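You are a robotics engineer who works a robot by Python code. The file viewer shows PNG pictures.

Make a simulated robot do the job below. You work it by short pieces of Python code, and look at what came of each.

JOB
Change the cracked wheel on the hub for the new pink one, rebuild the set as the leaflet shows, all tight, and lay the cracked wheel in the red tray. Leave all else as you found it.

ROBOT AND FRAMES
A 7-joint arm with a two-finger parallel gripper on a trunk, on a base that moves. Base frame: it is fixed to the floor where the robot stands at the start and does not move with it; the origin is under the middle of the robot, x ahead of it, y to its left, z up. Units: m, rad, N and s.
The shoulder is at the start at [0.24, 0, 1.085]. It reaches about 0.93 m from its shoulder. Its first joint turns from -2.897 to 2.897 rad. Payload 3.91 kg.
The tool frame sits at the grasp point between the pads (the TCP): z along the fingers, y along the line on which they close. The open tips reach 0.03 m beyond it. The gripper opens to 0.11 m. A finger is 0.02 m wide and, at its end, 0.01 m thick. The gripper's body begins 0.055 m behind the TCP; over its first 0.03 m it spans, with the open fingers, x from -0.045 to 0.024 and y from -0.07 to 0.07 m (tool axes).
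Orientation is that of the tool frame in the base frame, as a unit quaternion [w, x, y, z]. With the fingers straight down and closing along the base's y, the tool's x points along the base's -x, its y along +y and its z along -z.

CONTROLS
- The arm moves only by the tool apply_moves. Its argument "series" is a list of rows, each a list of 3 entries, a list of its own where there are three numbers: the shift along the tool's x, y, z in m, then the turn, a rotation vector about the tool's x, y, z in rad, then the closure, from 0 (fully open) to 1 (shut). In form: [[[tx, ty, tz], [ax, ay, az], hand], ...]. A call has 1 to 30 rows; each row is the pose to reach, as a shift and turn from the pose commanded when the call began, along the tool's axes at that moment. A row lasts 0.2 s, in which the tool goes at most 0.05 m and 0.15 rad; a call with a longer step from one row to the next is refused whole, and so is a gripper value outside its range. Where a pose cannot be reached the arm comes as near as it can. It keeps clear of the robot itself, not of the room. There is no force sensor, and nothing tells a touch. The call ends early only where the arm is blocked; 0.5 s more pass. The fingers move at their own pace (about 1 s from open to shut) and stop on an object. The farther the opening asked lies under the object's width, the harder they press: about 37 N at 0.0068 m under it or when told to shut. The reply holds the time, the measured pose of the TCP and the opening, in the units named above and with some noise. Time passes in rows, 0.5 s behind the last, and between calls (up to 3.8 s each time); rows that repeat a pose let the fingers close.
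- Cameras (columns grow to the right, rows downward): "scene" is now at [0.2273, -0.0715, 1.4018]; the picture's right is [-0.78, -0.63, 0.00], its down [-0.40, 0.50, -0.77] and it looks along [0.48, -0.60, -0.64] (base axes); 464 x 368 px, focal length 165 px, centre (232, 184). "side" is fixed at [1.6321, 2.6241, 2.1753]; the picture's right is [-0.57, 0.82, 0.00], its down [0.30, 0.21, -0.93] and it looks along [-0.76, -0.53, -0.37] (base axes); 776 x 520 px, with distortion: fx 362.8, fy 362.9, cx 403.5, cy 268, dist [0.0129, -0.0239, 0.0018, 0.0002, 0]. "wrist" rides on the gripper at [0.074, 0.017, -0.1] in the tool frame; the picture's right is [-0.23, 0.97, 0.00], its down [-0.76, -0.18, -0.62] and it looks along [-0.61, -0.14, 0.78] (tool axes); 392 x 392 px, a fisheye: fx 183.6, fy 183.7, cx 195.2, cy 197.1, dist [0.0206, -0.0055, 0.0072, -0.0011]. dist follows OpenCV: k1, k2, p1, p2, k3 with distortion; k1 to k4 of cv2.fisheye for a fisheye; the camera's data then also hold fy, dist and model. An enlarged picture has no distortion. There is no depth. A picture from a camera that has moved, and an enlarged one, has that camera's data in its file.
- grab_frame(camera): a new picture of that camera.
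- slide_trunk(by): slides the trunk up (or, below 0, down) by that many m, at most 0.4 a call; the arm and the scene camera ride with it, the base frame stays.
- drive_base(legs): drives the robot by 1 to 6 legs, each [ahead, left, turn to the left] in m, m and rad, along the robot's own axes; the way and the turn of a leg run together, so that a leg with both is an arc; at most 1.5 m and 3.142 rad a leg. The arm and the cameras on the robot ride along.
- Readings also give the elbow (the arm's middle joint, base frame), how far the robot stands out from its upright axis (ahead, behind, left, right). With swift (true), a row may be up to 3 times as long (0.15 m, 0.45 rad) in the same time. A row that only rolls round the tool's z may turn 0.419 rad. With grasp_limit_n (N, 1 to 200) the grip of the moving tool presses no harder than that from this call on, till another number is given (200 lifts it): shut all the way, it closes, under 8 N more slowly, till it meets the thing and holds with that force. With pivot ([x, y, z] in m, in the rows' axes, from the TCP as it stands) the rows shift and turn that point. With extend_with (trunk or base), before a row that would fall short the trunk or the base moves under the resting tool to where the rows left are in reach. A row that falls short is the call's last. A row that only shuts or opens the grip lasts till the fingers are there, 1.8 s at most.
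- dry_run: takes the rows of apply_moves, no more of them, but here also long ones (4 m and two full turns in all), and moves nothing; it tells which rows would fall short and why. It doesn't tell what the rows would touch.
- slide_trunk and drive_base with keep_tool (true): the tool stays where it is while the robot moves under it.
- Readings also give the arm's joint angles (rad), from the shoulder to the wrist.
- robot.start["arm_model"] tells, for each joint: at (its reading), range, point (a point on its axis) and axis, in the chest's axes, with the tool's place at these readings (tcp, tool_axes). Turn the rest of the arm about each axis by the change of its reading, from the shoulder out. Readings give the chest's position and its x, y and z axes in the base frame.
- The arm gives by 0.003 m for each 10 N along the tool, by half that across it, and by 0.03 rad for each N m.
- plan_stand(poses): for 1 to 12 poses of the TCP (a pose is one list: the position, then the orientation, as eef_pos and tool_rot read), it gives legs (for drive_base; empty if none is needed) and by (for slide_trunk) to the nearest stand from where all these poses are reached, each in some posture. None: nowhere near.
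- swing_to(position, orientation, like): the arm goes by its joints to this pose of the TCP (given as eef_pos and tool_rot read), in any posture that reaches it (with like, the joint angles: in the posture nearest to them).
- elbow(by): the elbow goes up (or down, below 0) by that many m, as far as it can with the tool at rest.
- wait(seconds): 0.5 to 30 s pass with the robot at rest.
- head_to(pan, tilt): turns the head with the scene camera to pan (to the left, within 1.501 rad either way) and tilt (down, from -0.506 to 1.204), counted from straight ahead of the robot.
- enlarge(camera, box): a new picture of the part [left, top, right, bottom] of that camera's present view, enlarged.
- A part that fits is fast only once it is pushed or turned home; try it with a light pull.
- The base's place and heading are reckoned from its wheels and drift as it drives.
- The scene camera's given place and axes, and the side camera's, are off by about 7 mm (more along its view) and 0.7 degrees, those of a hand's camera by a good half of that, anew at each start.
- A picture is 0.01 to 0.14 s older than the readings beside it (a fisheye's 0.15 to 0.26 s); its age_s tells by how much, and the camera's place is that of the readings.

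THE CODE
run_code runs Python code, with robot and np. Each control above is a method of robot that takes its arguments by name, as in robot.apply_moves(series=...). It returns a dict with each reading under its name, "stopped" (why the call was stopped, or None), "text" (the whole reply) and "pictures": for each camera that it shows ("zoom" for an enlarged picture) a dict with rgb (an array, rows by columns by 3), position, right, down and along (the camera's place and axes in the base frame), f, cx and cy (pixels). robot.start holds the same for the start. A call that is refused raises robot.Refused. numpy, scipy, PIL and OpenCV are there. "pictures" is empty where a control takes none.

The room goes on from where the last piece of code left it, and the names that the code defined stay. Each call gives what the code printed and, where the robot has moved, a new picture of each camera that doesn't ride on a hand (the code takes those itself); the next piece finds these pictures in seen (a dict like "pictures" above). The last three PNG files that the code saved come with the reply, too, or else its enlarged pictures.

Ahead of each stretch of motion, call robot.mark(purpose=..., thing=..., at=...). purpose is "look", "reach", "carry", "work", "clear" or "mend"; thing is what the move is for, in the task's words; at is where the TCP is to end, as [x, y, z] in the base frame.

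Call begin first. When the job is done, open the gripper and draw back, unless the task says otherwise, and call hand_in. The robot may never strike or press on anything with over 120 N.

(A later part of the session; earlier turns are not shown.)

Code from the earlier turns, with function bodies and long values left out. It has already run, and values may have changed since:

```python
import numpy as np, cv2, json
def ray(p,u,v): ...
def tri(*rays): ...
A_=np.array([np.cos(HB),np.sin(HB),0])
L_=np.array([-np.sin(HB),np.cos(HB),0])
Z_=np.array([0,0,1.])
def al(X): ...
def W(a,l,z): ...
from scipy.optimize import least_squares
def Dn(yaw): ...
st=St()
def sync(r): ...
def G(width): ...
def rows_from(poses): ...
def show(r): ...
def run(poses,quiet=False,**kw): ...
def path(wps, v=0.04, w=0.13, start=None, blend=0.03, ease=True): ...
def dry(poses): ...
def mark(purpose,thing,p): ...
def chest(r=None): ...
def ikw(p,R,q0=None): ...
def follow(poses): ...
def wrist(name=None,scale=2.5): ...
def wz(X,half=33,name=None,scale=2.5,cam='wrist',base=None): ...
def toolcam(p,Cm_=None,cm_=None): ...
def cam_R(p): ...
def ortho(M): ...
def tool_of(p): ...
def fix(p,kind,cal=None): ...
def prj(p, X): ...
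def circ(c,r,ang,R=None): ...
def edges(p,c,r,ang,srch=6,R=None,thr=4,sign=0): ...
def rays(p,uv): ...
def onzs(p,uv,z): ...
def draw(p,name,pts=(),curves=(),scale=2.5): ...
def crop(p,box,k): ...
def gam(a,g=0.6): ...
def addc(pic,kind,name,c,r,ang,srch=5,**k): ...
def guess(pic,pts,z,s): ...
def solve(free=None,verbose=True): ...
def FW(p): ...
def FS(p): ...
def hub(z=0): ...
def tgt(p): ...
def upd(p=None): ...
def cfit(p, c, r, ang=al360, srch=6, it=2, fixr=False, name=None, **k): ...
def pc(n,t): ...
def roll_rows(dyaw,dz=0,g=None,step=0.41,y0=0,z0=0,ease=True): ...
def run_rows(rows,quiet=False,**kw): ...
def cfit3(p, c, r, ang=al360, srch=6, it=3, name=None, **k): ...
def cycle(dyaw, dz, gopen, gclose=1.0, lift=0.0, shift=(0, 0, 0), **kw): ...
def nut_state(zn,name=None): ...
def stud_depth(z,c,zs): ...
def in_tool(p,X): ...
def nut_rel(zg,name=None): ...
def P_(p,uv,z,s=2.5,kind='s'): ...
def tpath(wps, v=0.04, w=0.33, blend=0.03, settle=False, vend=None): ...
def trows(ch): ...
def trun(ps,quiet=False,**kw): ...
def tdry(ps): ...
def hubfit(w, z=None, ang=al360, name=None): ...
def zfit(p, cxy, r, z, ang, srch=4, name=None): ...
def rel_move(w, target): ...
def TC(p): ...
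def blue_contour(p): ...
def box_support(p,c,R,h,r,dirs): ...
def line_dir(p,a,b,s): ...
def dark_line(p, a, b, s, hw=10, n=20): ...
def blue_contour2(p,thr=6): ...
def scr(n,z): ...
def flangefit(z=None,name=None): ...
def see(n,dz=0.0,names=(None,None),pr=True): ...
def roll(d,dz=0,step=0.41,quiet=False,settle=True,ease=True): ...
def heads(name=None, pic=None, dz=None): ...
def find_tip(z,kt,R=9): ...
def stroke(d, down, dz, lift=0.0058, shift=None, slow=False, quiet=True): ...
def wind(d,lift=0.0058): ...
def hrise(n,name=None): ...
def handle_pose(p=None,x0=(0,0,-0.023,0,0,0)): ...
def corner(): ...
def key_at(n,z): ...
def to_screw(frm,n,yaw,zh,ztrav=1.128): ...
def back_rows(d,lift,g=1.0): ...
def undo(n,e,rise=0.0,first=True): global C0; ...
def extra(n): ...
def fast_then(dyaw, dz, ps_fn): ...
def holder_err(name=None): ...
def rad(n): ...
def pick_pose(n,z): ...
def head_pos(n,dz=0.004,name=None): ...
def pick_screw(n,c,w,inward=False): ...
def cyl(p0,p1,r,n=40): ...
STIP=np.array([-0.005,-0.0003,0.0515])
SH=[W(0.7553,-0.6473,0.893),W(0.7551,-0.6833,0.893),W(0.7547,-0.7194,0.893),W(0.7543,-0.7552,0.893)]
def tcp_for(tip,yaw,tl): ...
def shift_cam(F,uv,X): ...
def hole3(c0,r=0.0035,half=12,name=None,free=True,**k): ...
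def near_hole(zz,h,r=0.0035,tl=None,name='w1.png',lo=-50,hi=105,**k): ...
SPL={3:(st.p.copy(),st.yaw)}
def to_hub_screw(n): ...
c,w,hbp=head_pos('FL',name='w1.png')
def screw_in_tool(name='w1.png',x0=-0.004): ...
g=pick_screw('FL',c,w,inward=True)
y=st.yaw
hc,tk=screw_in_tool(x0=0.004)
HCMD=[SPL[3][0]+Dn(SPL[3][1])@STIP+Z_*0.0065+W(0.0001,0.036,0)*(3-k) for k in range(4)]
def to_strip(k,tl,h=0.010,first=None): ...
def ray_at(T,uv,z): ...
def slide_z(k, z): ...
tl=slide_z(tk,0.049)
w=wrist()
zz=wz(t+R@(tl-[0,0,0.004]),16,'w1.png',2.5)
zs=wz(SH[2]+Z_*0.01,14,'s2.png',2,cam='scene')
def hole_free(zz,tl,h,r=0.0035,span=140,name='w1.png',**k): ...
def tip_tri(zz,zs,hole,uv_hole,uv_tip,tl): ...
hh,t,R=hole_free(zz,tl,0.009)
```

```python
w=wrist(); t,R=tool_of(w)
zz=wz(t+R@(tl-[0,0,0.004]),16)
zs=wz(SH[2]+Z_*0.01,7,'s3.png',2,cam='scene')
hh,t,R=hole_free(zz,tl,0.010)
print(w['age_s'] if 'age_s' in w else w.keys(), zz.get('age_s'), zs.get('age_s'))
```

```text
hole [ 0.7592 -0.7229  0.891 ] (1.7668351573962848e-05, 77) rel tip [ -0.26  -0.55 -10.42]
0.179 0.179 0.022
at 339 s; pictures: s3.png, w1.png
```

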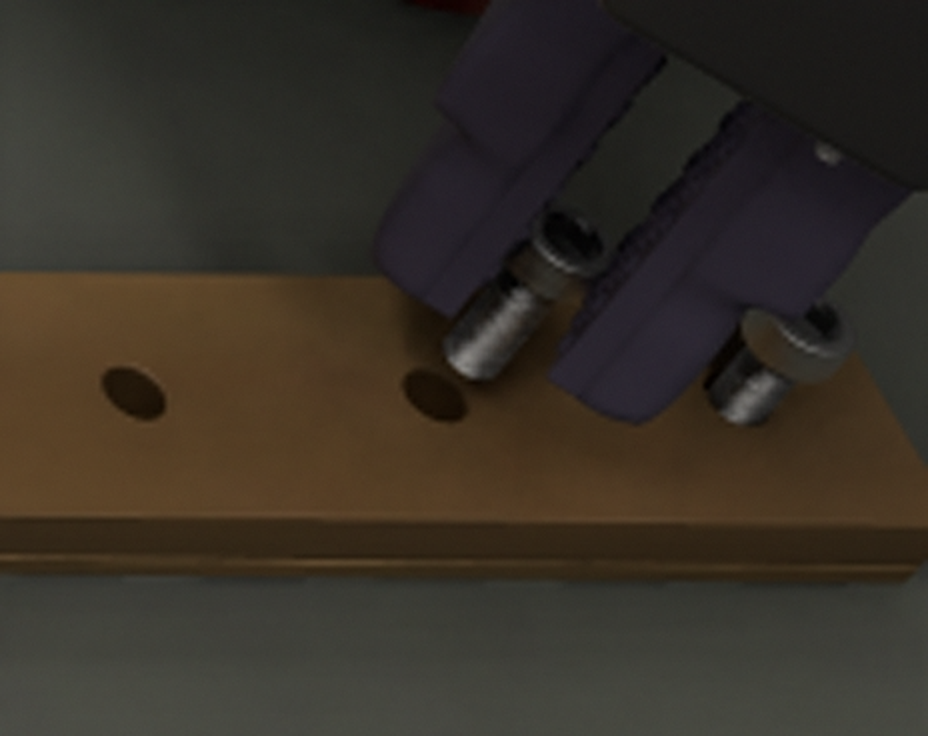

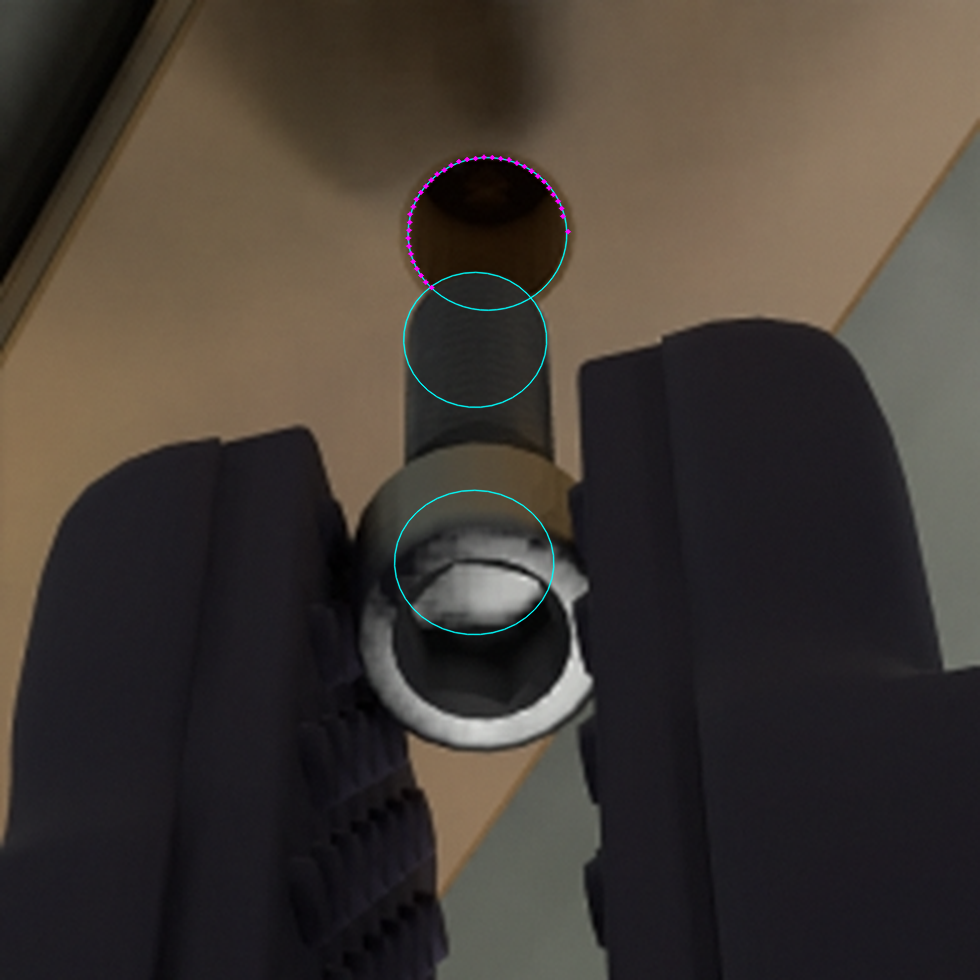

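```python
tl=slide_z(tk,0.0498)
g=st.p+W(0.0005,0,-0.0098); y=st.yaw
r=trun([(g+Z_*0.007,y,1.0),(g+Z_*0.0035,y,1.0),(g+Z_*0.002,y,1.0),(g+Z_*0.002,y,1.0)])
w=wrist(); t,R=tool_of(w)
zz=wz(t+R@(tl-[0,0,0.004]),16)
zs=wz(SH[2]+Z_*0.005,7,'s3.png',2,cam='scene')
d,q=near_hole(zz,0.002,tl=tl,lo=-80); print(al(d)*1000,R.T@d*1000,q)
```

```text
t 339.5 stop None | alz [ 0.7569 -0.7197  0.9432] yaw 2.354 err mm [-0.1 -1.3  2.4] rot [-0.001 -0.004 -0.002] w 0.0087 
   q [0.068, 1.702, 1.742, 1.628, 1.452, 1.393, -0.883] elb [ 0.76 -0.36  1.21] trunk [-0.68, 0.002]
[-0.5507 -0.0838 -2.    ] [-0.3342  0.453   1.9984] (7.872658351745884e-05, 46)
at 340 s; pictures: scene, side, s3.png, w1.png
```

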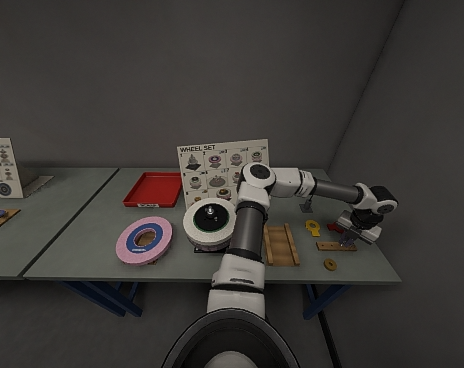

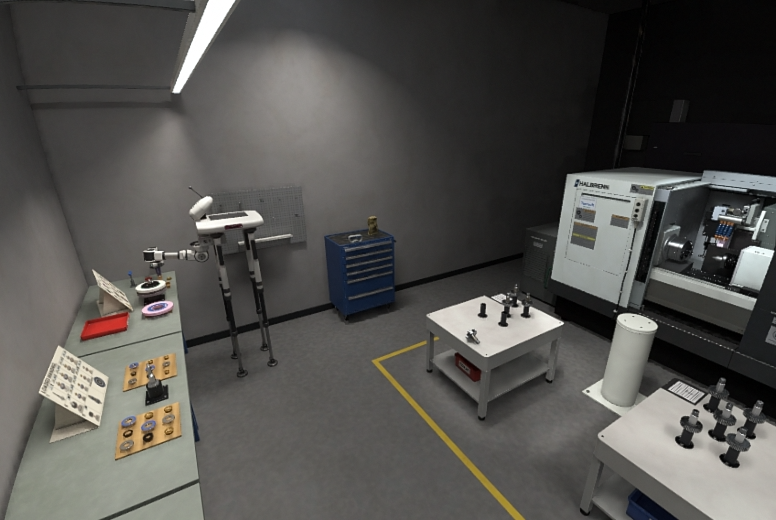

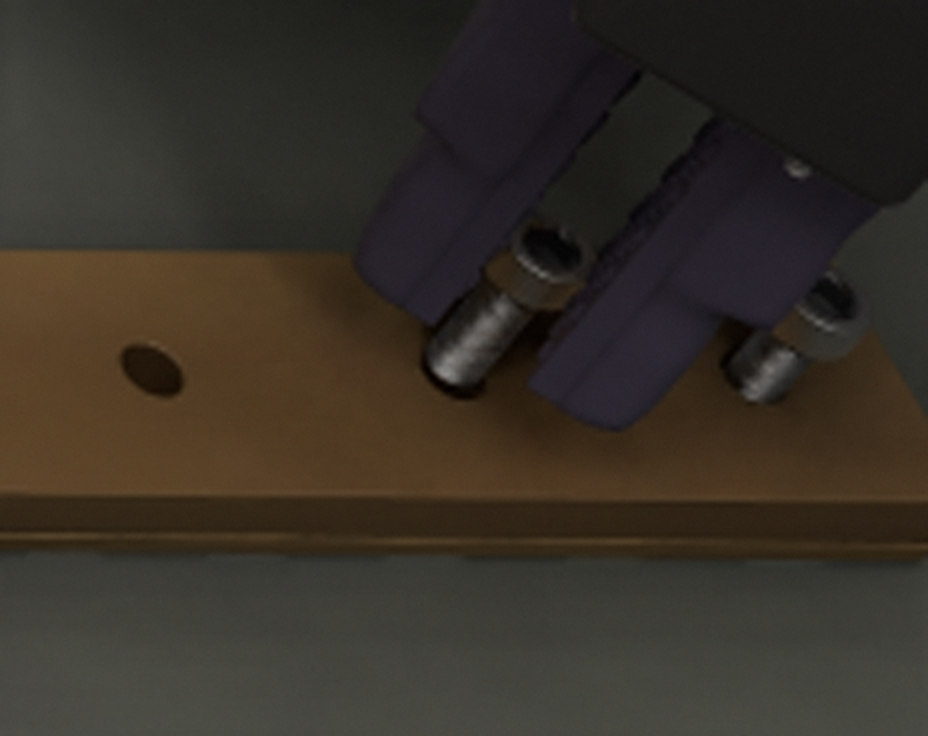

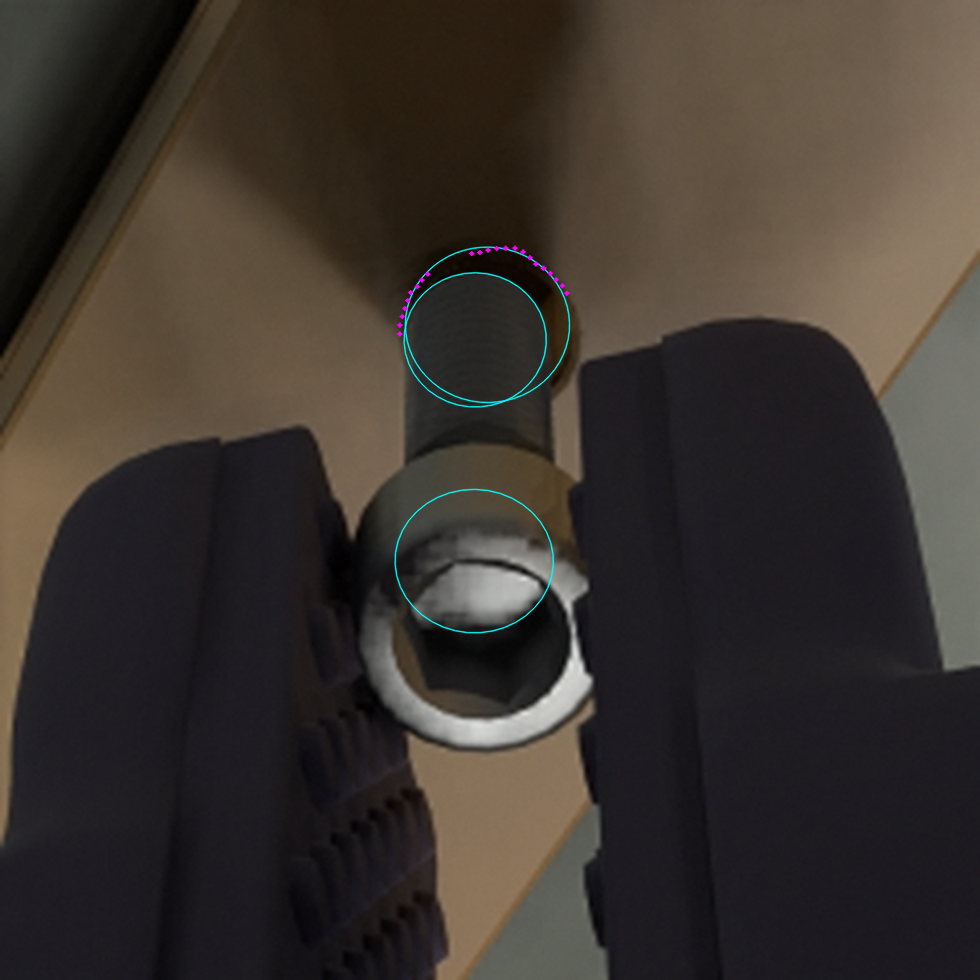

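```python
def sink(d,h,depth=0.007):
    g=st.p+np.array([d[0],d[1],-h]); y=st.yaw
    return trun([(g+Z_*0.0005,y,1.0),(g-Z_*0.002,y,1.0),(g-Z_*0.005,y,1.0),(g-Z_*depth,y,1.0)])
r=sink(W(-0.0005,-0.0002,0),0.002)
w=wrist(); t,R=tool_of(w)
zz=wz(t+R@(tl-[0,0,0.004]),16,'w1.png')
zs=wz(SH[2]+Z_*0.005,7,'s3.png',2,cam='scene')
```

```text
t 340.6 stop None | alz [ 0.7554 -0.7192  0.9341] yaw 2.354 err mm [-1.2 -0.7  2.3] rot [-0.001 -0.004 -0.002] w 0.0087 
   q [0.07, 1.693, 1.752, 1.63, 1.463, 1.382, -0.888] elb [ 0.76 -0.36  1.2 ] trunk [-0.68, 0.002]
at 341 s; pictures: scene, side, w1.png, s3.png
```

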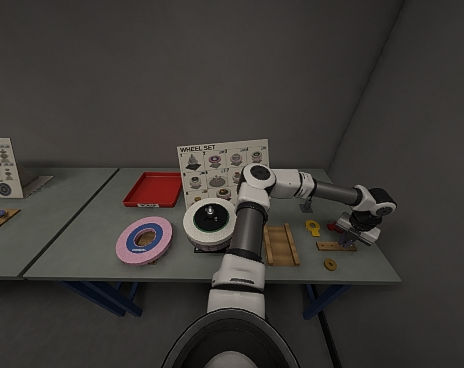

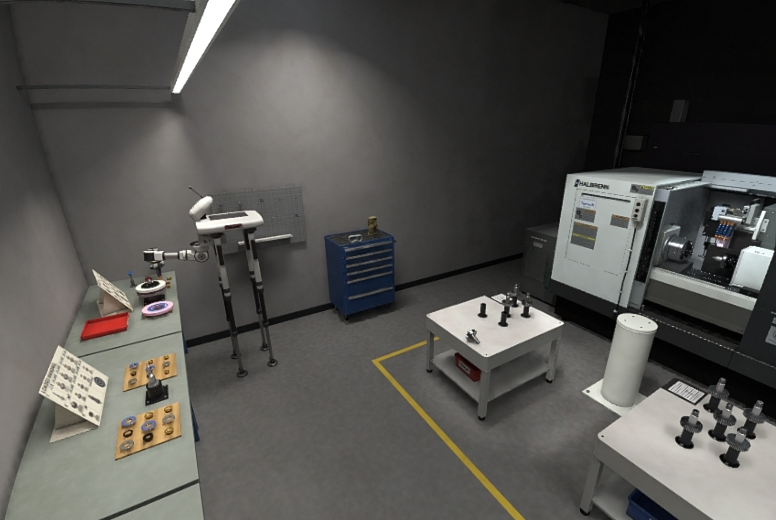

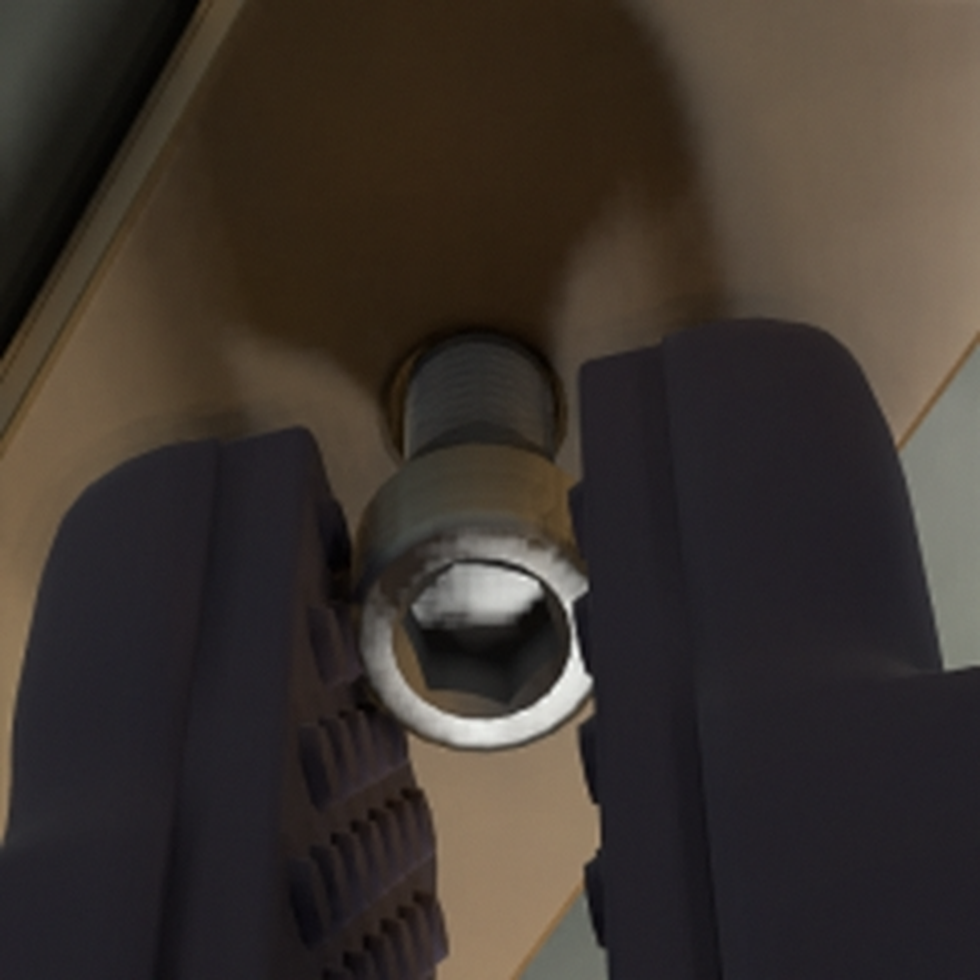

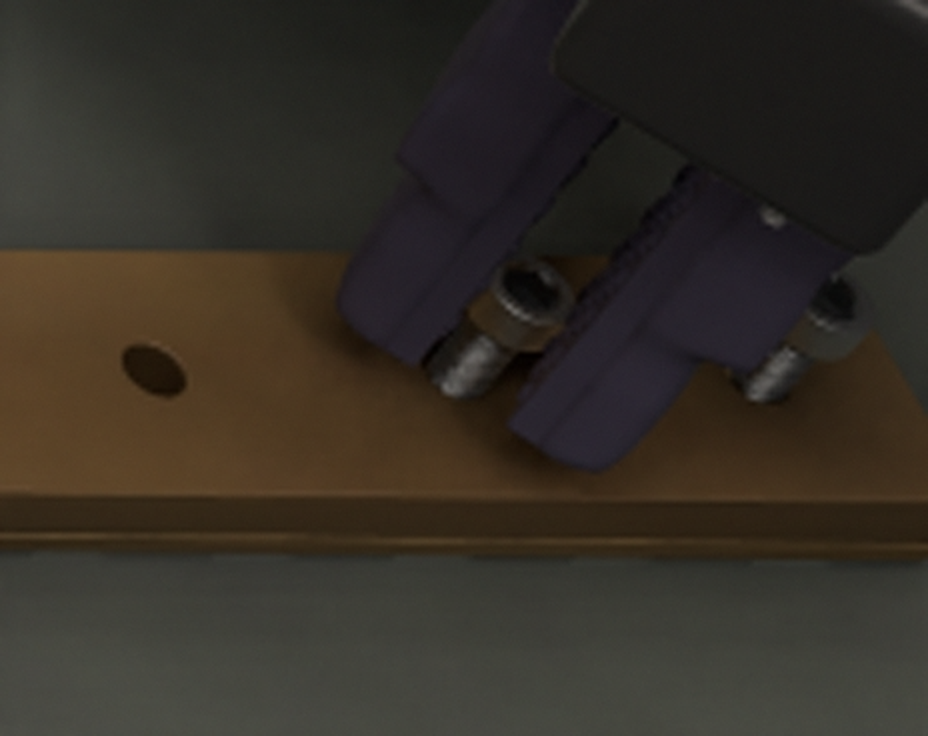

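```python
def let_go(k):
    SPL[k]=(st.p.copy(),st.yaw); mark('clear','socket screw',st.p+Z_*0.03)
    return trun([(st.p.copy(),st.yaw,G(0.022))],quiet=True)
let_go(2)
r=to_hub_screw('FR')
c,w,hbp=head_pos('FR',name='w1.png')
zs=wz(W(0.754,-0.70,0.893),22,'s1.png',2,cam='scene')
```

```text
t 345.5 stop None | alz [ 0.7763 -0.2455  1.0764] yaw 0.786 err mm [ 0.8 -1.   1.4] rot [-0.005 -0.003  0.   ] w 0.0216 
   q [-1.276, 1.756, 1.325, 2.175, 1.278, 1.66, 1.426] elb [0.54 0.02 1.24] trunk [-0.68, 0.002]
FR head [ 0.78   -0.2413  1.0271] vs model [-0.08 -0.14  0.  ] (9.283234705398467e-06, 59) in tool [-0.0038  0.0004  0.0507]
at 346 s; pictures: scene, side, w1.png, s1.png
```

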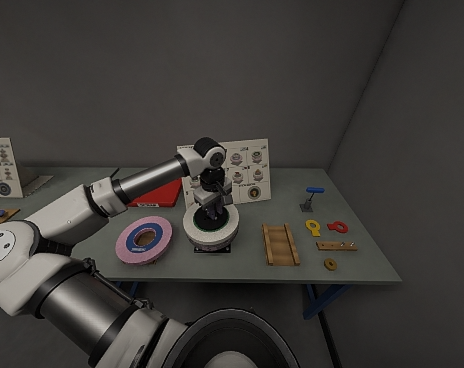

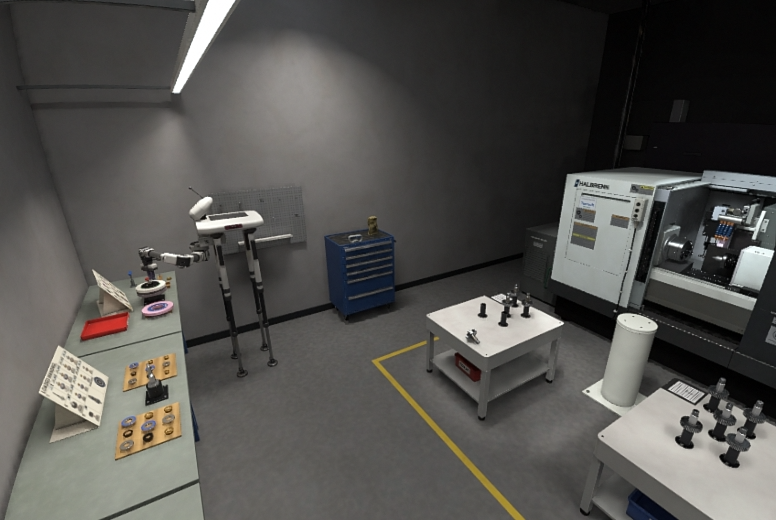

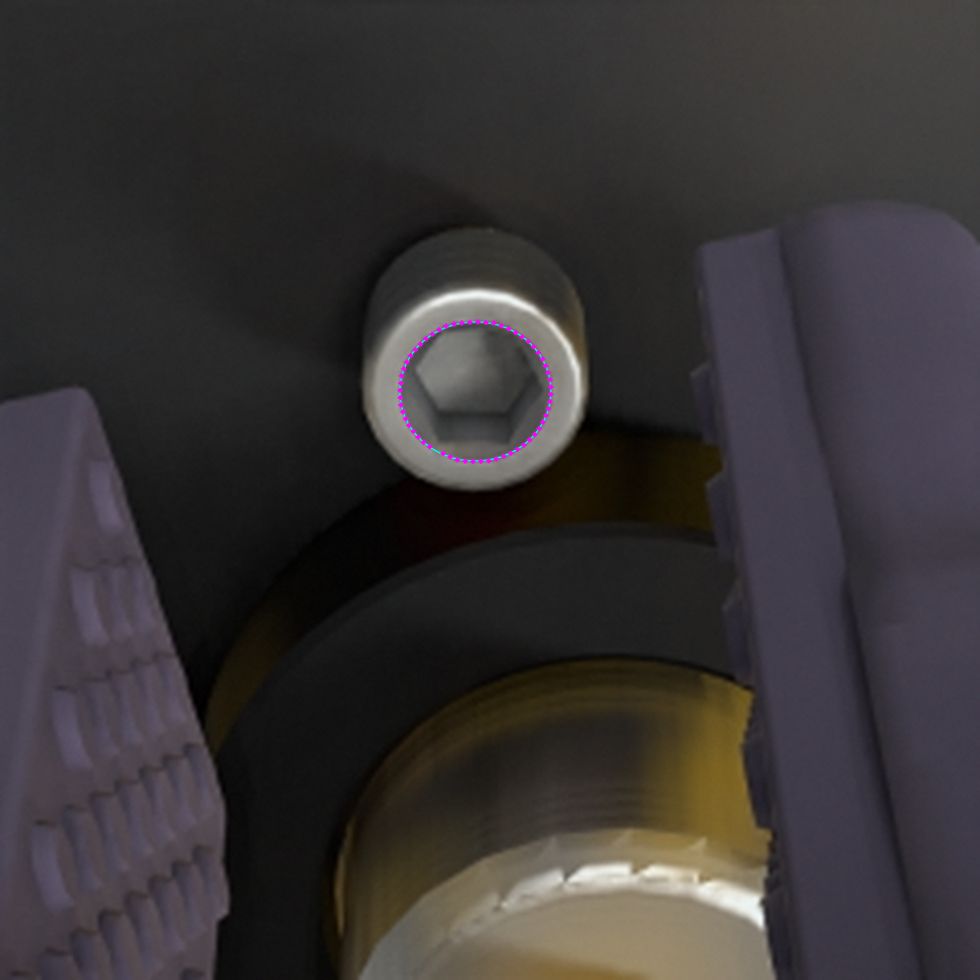

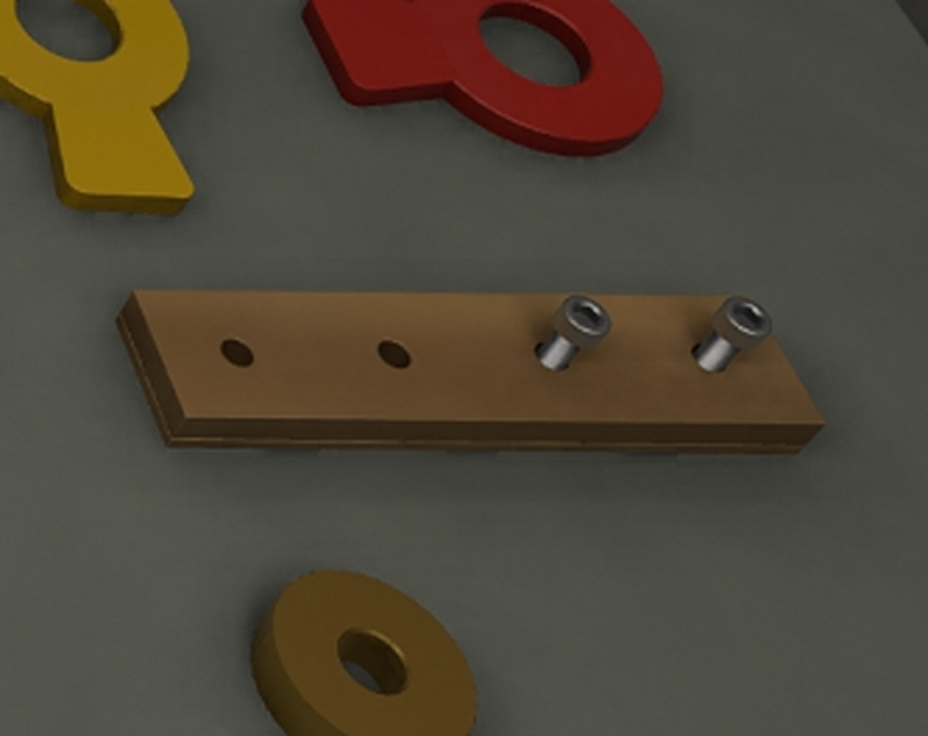

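```python
g=pick_screw('FR',c,w,inward=False); y=st.yaw
mark('carry','socket screw',SH[1]+Z_*0.044)
r=trun(tpath([(g+Z_*0.018,y,1.0,0.008),(g+Z_*0.034,y,1.0,0.012)],blend=0,settle=True))
hc,tk=screw_in_tool(x0=-0.0045)
```

```text
t 347.7 stop None | alz [ 0.7758 -0.2456  1.0516] yaw 0.781 err mm [ 0.5 -1.3  1.8] rot [-0.001 -0.003 -0.004] w 0.0088 
   q [-1.276, 1.726, 1.379, 2.201, 1.332, 1.628, 1.415] elb [0.54 0.02 1.23] trunk [-0.68, 0.002]
t 349.2 stop None | alz [ 0.7759 -0.2464  1.0859] yaw 0.781 err mm [ 0.7 -2.1  2.1] rot [-0.001 -0.003 -0.004] w 0.0087 
   q [-1.276, 1.766, 1.306, 2.169, 1.258, 1.672, 1.424] elb [0.54 0.02 1.24] trunk [-0.68, 0.002]
head [-5.42 -0.17 25.5 ] 26 5.741238866264304e-05 tip [-6.02 -0.48 51.5 ] 31 2.143979138239131e-05
at 349 s; pictures: scene, side, w1.png
```

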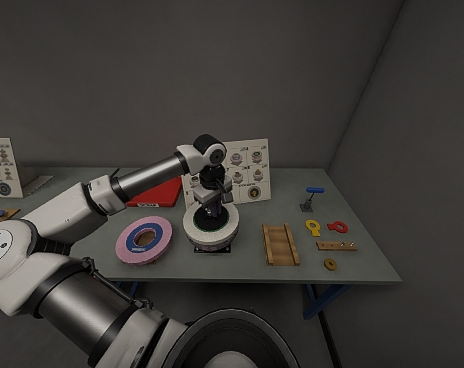

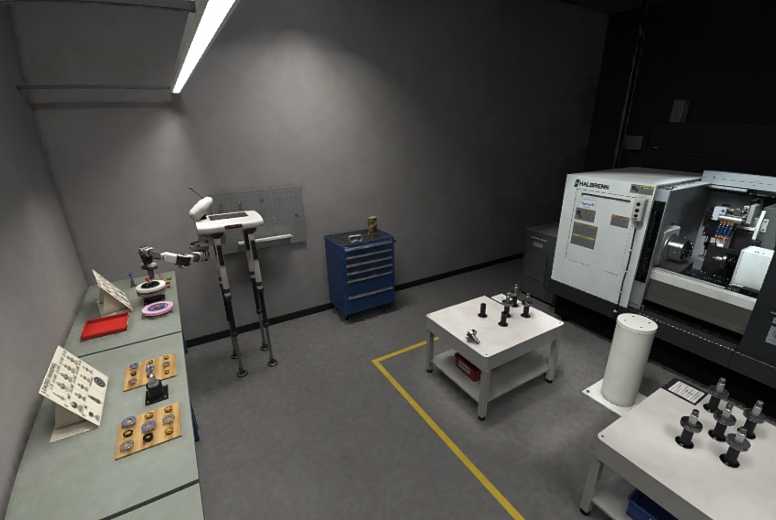

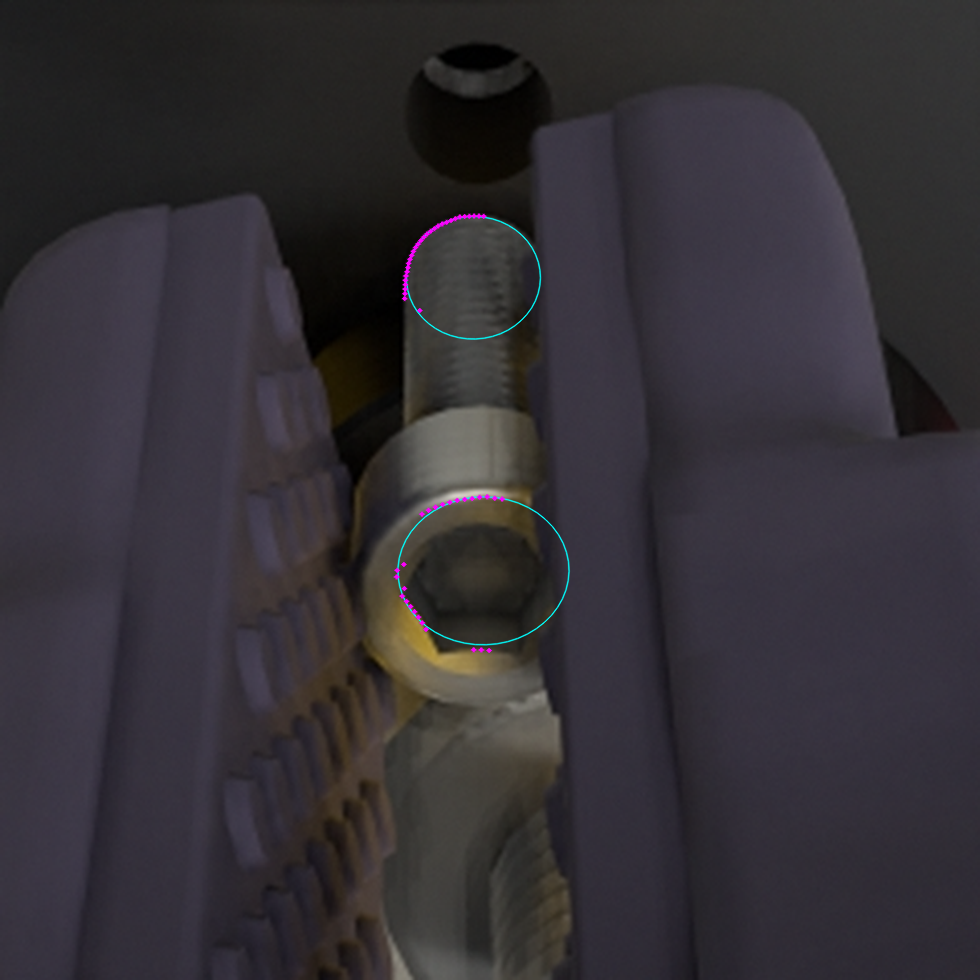

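```python
def to_strip(k,tl,h=0.006,first=None,y=3*np.pi/4):
    hov=tcp_for(HCMD[k]+Z_*h,y,tl); y0=st.yaw
    ps=tpath((first or [])+[(W(0.77,-0.38,1.105),y0+(y-y0)*0.35,1.0),(hov+W(0,0.05,0.07),y,1.0),(hov+Z_*0.025,y,1.0,0.025),(hov,y,1.0,0.010)],blend=0.02,settle=True)
    return trun(ps)
HCMD[2]=SPL[2][0]+Dn(SPL[2][1])@tl+Z_*0.007; print(al(HCMD[2]))
HCMD[1]=HCMD[2]+W(0,0.036,0); HCMD[0]=HCMD[2]+W(0,0.072,0)
tl=slide_z(tk,0.050); print(tl)
r=to_strip(1,tl,first=[(W(0.77,-0.27,1.10),st.yaw,1.0,0.03)])
w=wrist(); t,R=tool_of(w)
zz=wz(t+R@(tl-[0,0,0.004]),16)
zs=wz(SH[1]+Z_*0.005,7,'s3.png',2,cam='scene')
hh,t,R=hole_free(zz,tl,0.006,span=100)
```

```text
[ 0.7589 -0.7203  0.889 ]
[-0.0053 -0.0003  0.05  ]
t 353.5 stop None | alz [ 0.7619 -0.6885  0.9479] yaw 2.352 err mm [-0.5 -0.2  2.9] rot [ 0.     0.    -0.004] w 0.0087 
   q [-0.005, 1.763, 1.775, 1.7, 1.401, 1.346, -0.862] elb [ 0.75 -0.33  1.23] trunk [-0.68, 0.002]
hole [ 0.7587 -0.6858  0.8921] (2.5905467361866334e-05, 56) rel tip [-0.65  0.82 -5.7 ]
at 354 s; pictures: scene, side, s3.png, w1.png
```

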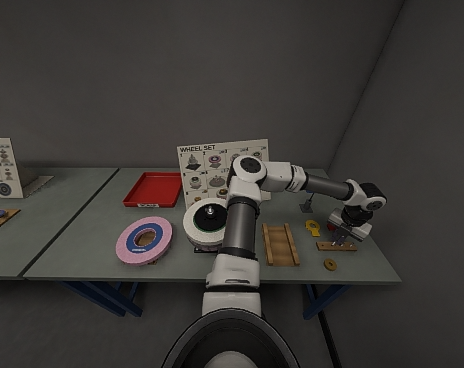

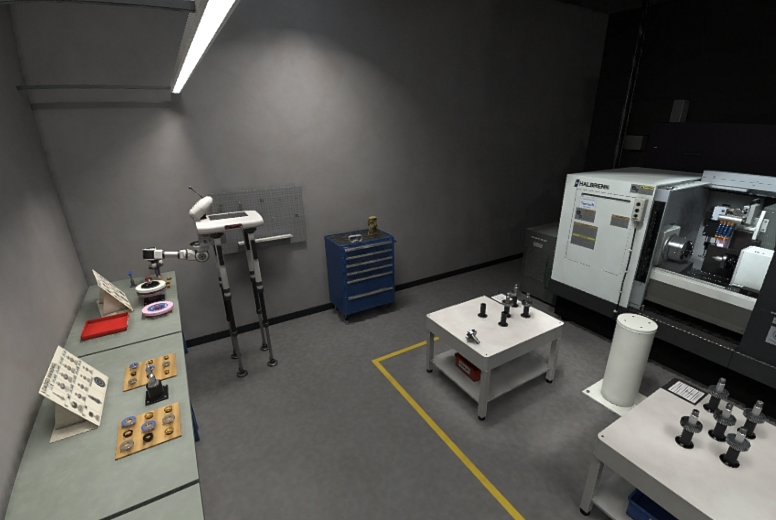

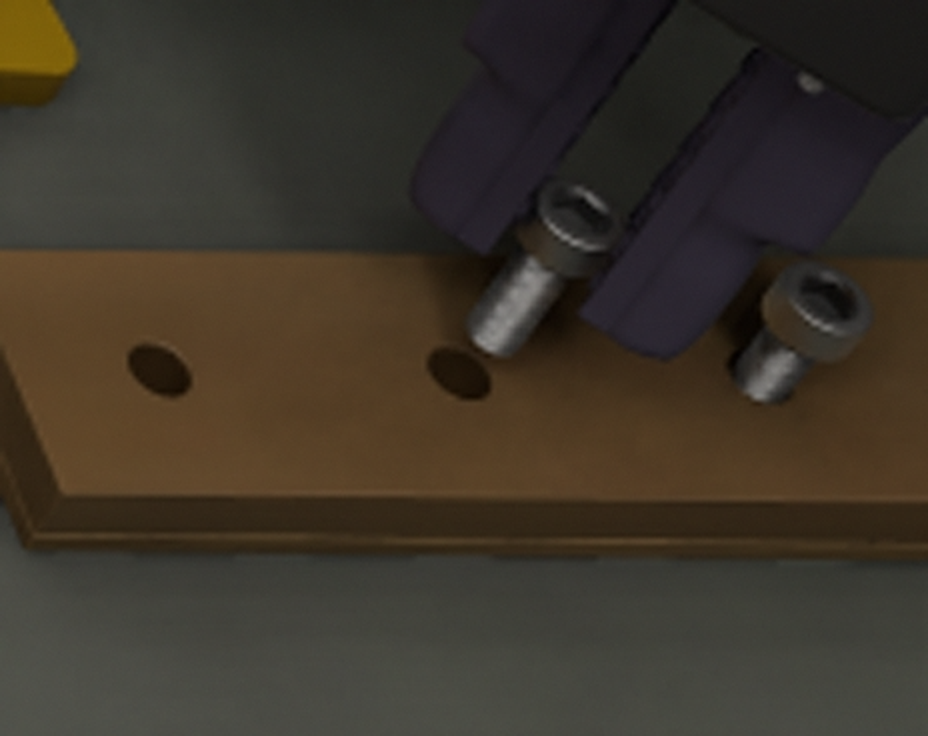

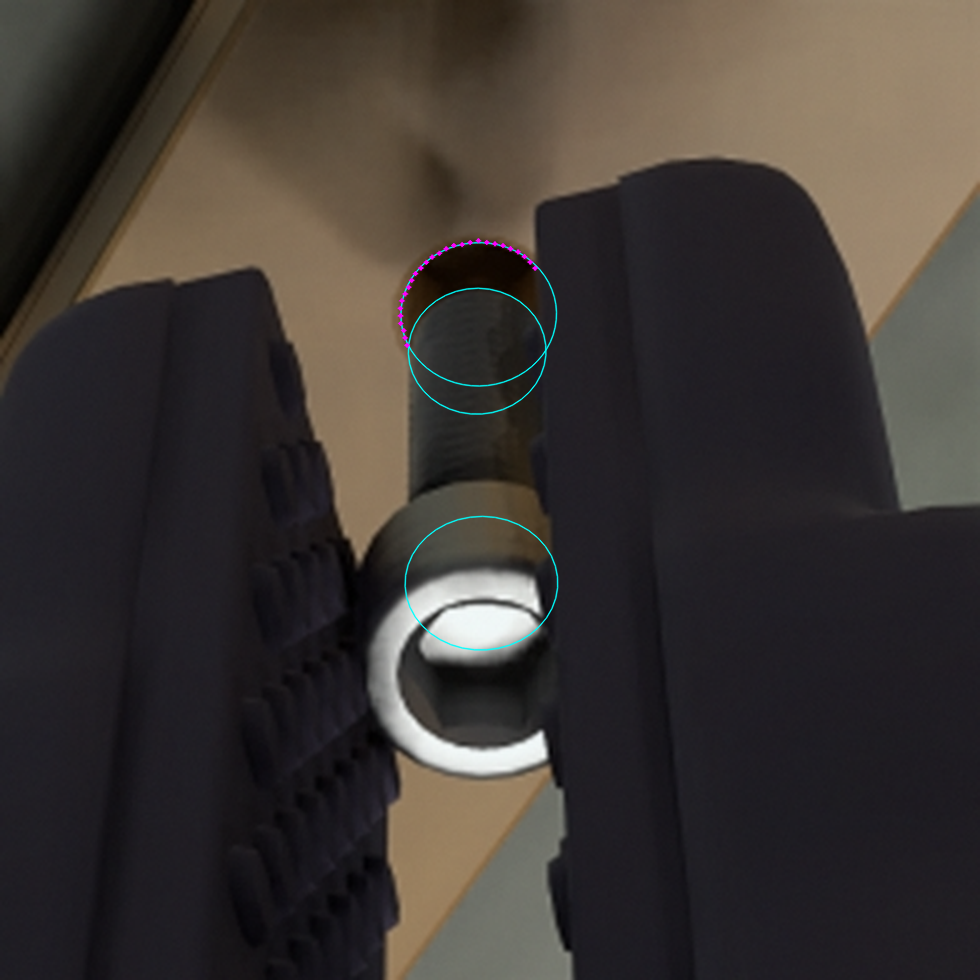

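```python
tl2,d=tip_tri(zz,zs,hh,(459,372),(495,334),tl); print(R.T@d*1000)
```

```text
tip in tool [-4.48  0.08 48.3 ] [0.00022772617982196475, 0.0002277261798219046] hole rel tip [-0.93  1.68 -7.4 ]
[-1.8473 -0.5312  7.4035]
at 354 s; pictures: s2.png
```

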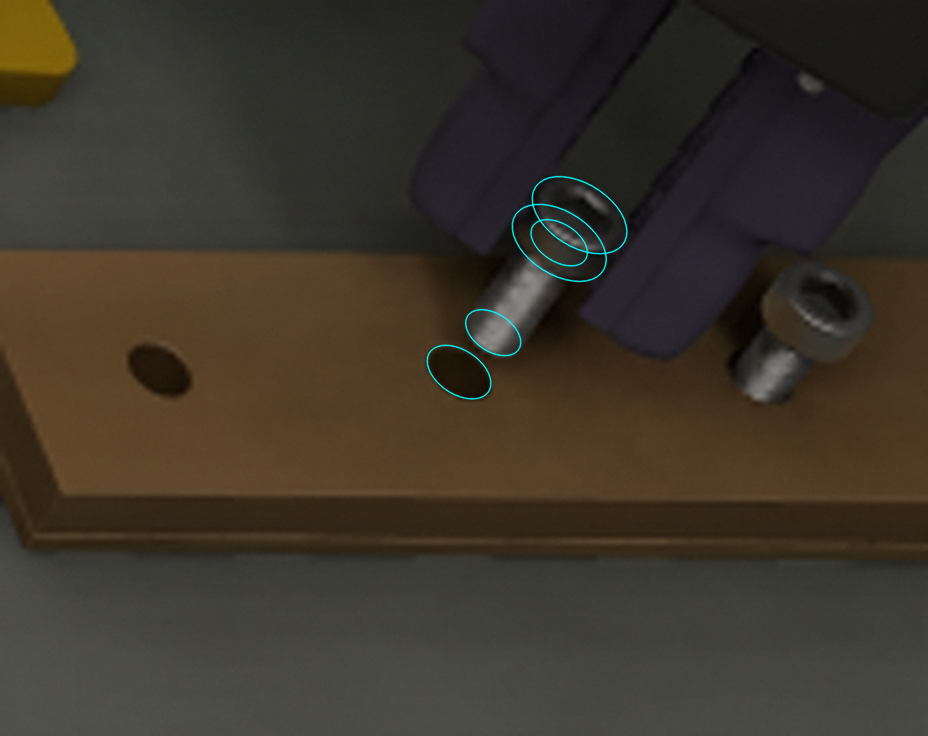

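```python
def down_to(d,h=0.002):
    g=st.p+d; y=st.yaw; H=-d[2]
    return trun([(g+Z_*(h+(H-h)*0.5),y,1.0),(g+Z_*h,y,1.0),(g+Z_*h,y,1.0)])
r=down_to(d)
w=wrist(); t,R=tool_of(w)
zz=wz(t+R@(tl-[0,0,0.004]),16)
zs=wz(SH[1]+Z_*0.005,7,'s3.png',2,cam='scene')
d,q=near_hole(zz,0.002,tl=tl); print(al(d)*1000,R.T@d*1000,q)
```

```text
t 354.2 stop None | alz [ 0.7625 -0.6864  0.9413] yaw 2.352 err mm [0.9 0.2 1.7] rot [-0.002  0.    -0.004] w 0.0087 
   q [-0.01, 1.756, 1.784, 1.709, 1.412, 1.337, -0.866] elb [ 0.76 -0.33  1.22] trunk [-0.68, 0.002]
[ 0.5924 -1.1327 -2.    ] [1.2262 0.3767 1.9971] (6.933560189536212e-05, 46)
at 354 s; pictures: scene, side, s3.png, w1.png
```

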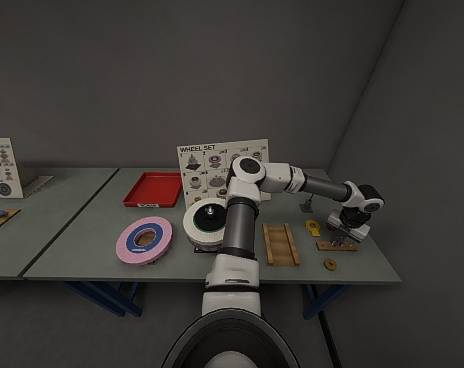

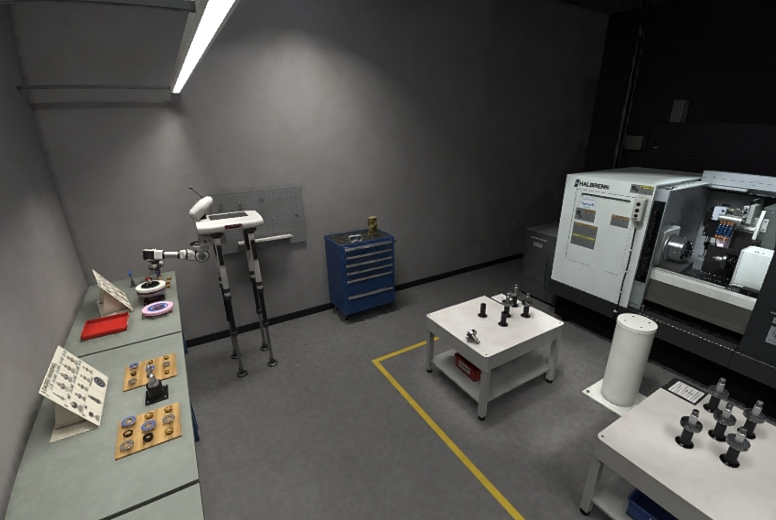

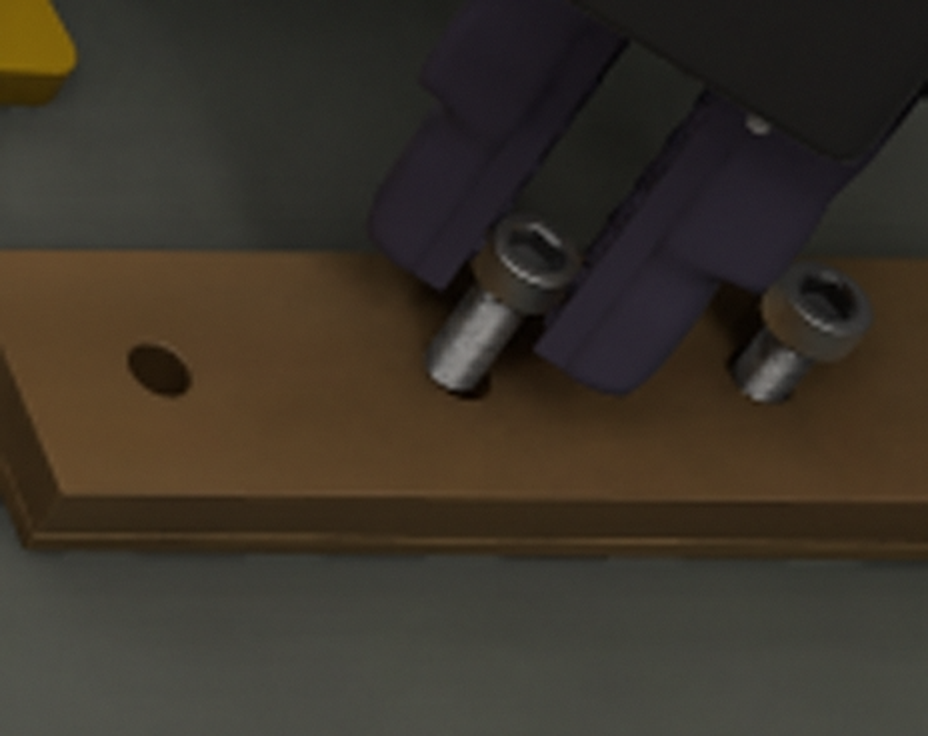

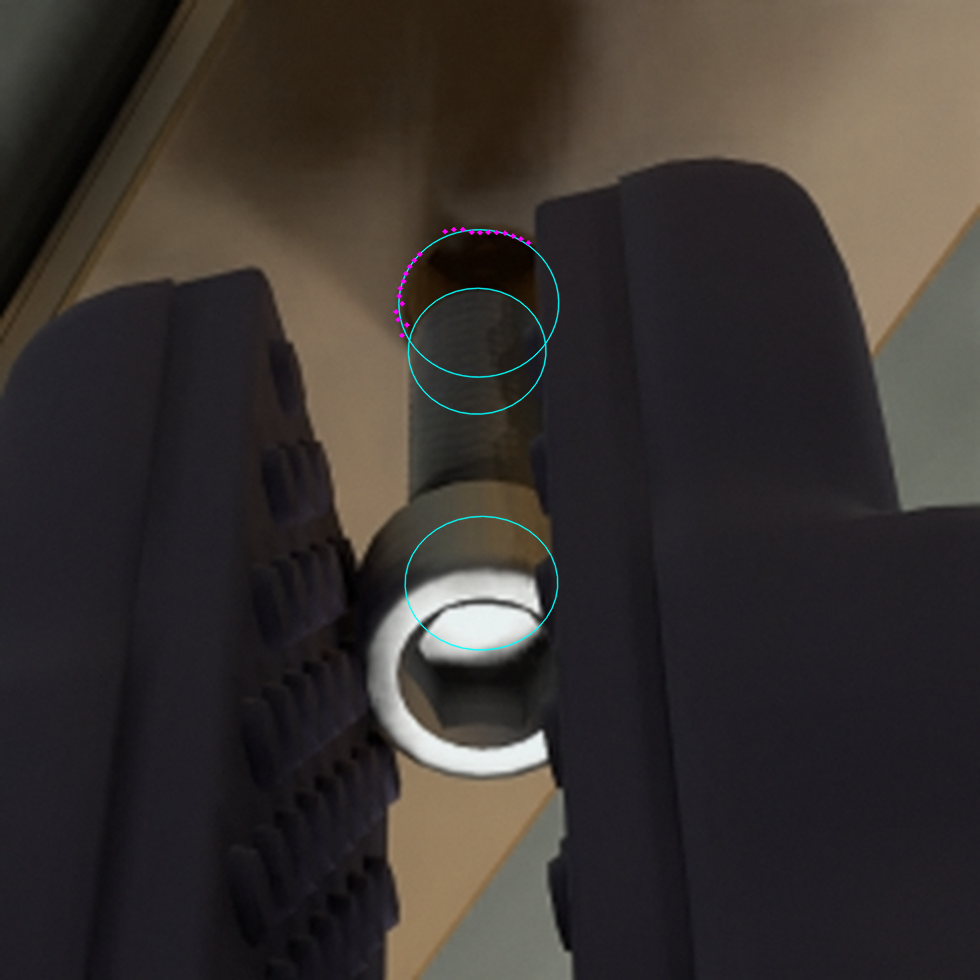

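```python
def sink(d,h,depth=0.007):
    g=st.p+np.array([d[0],d[1],-h]); y=st.yaw
    return trun([(g+Z_*0.001,y,1.0),(g-Z_*0.001,y,1.0),(g-Z_*0.004,y,1.0),(g-Z_*depth,y,1.0)])
r=sink(W(0.0004,-0.0009,0),0.002)
w=wrist(); t,R=tool_of(w)
zz=wz(t+R@(tl-[0,0,0.004]),16,'w1.png')
zs=wz(SH[1]+Z_*0.005,7,'s3.png',2,cam='scene')
```

```text
t 355.3 stop None | alz [ 0.7614 -0.6877  0.9322] yaw 2.352 err mm [-0.5 -0.2  1.6] rot [-0.002  0.    -0.004] w 0.0087 
   q [-0.005, 1.744, 1.798, 1.703, 1.424, 1.326, -0.867] elb [ 0.76 -0.34  1.22] trunk [-0.68, 0.002]
at 355 s; pictures: scene, side, w1.png, s3.png
```

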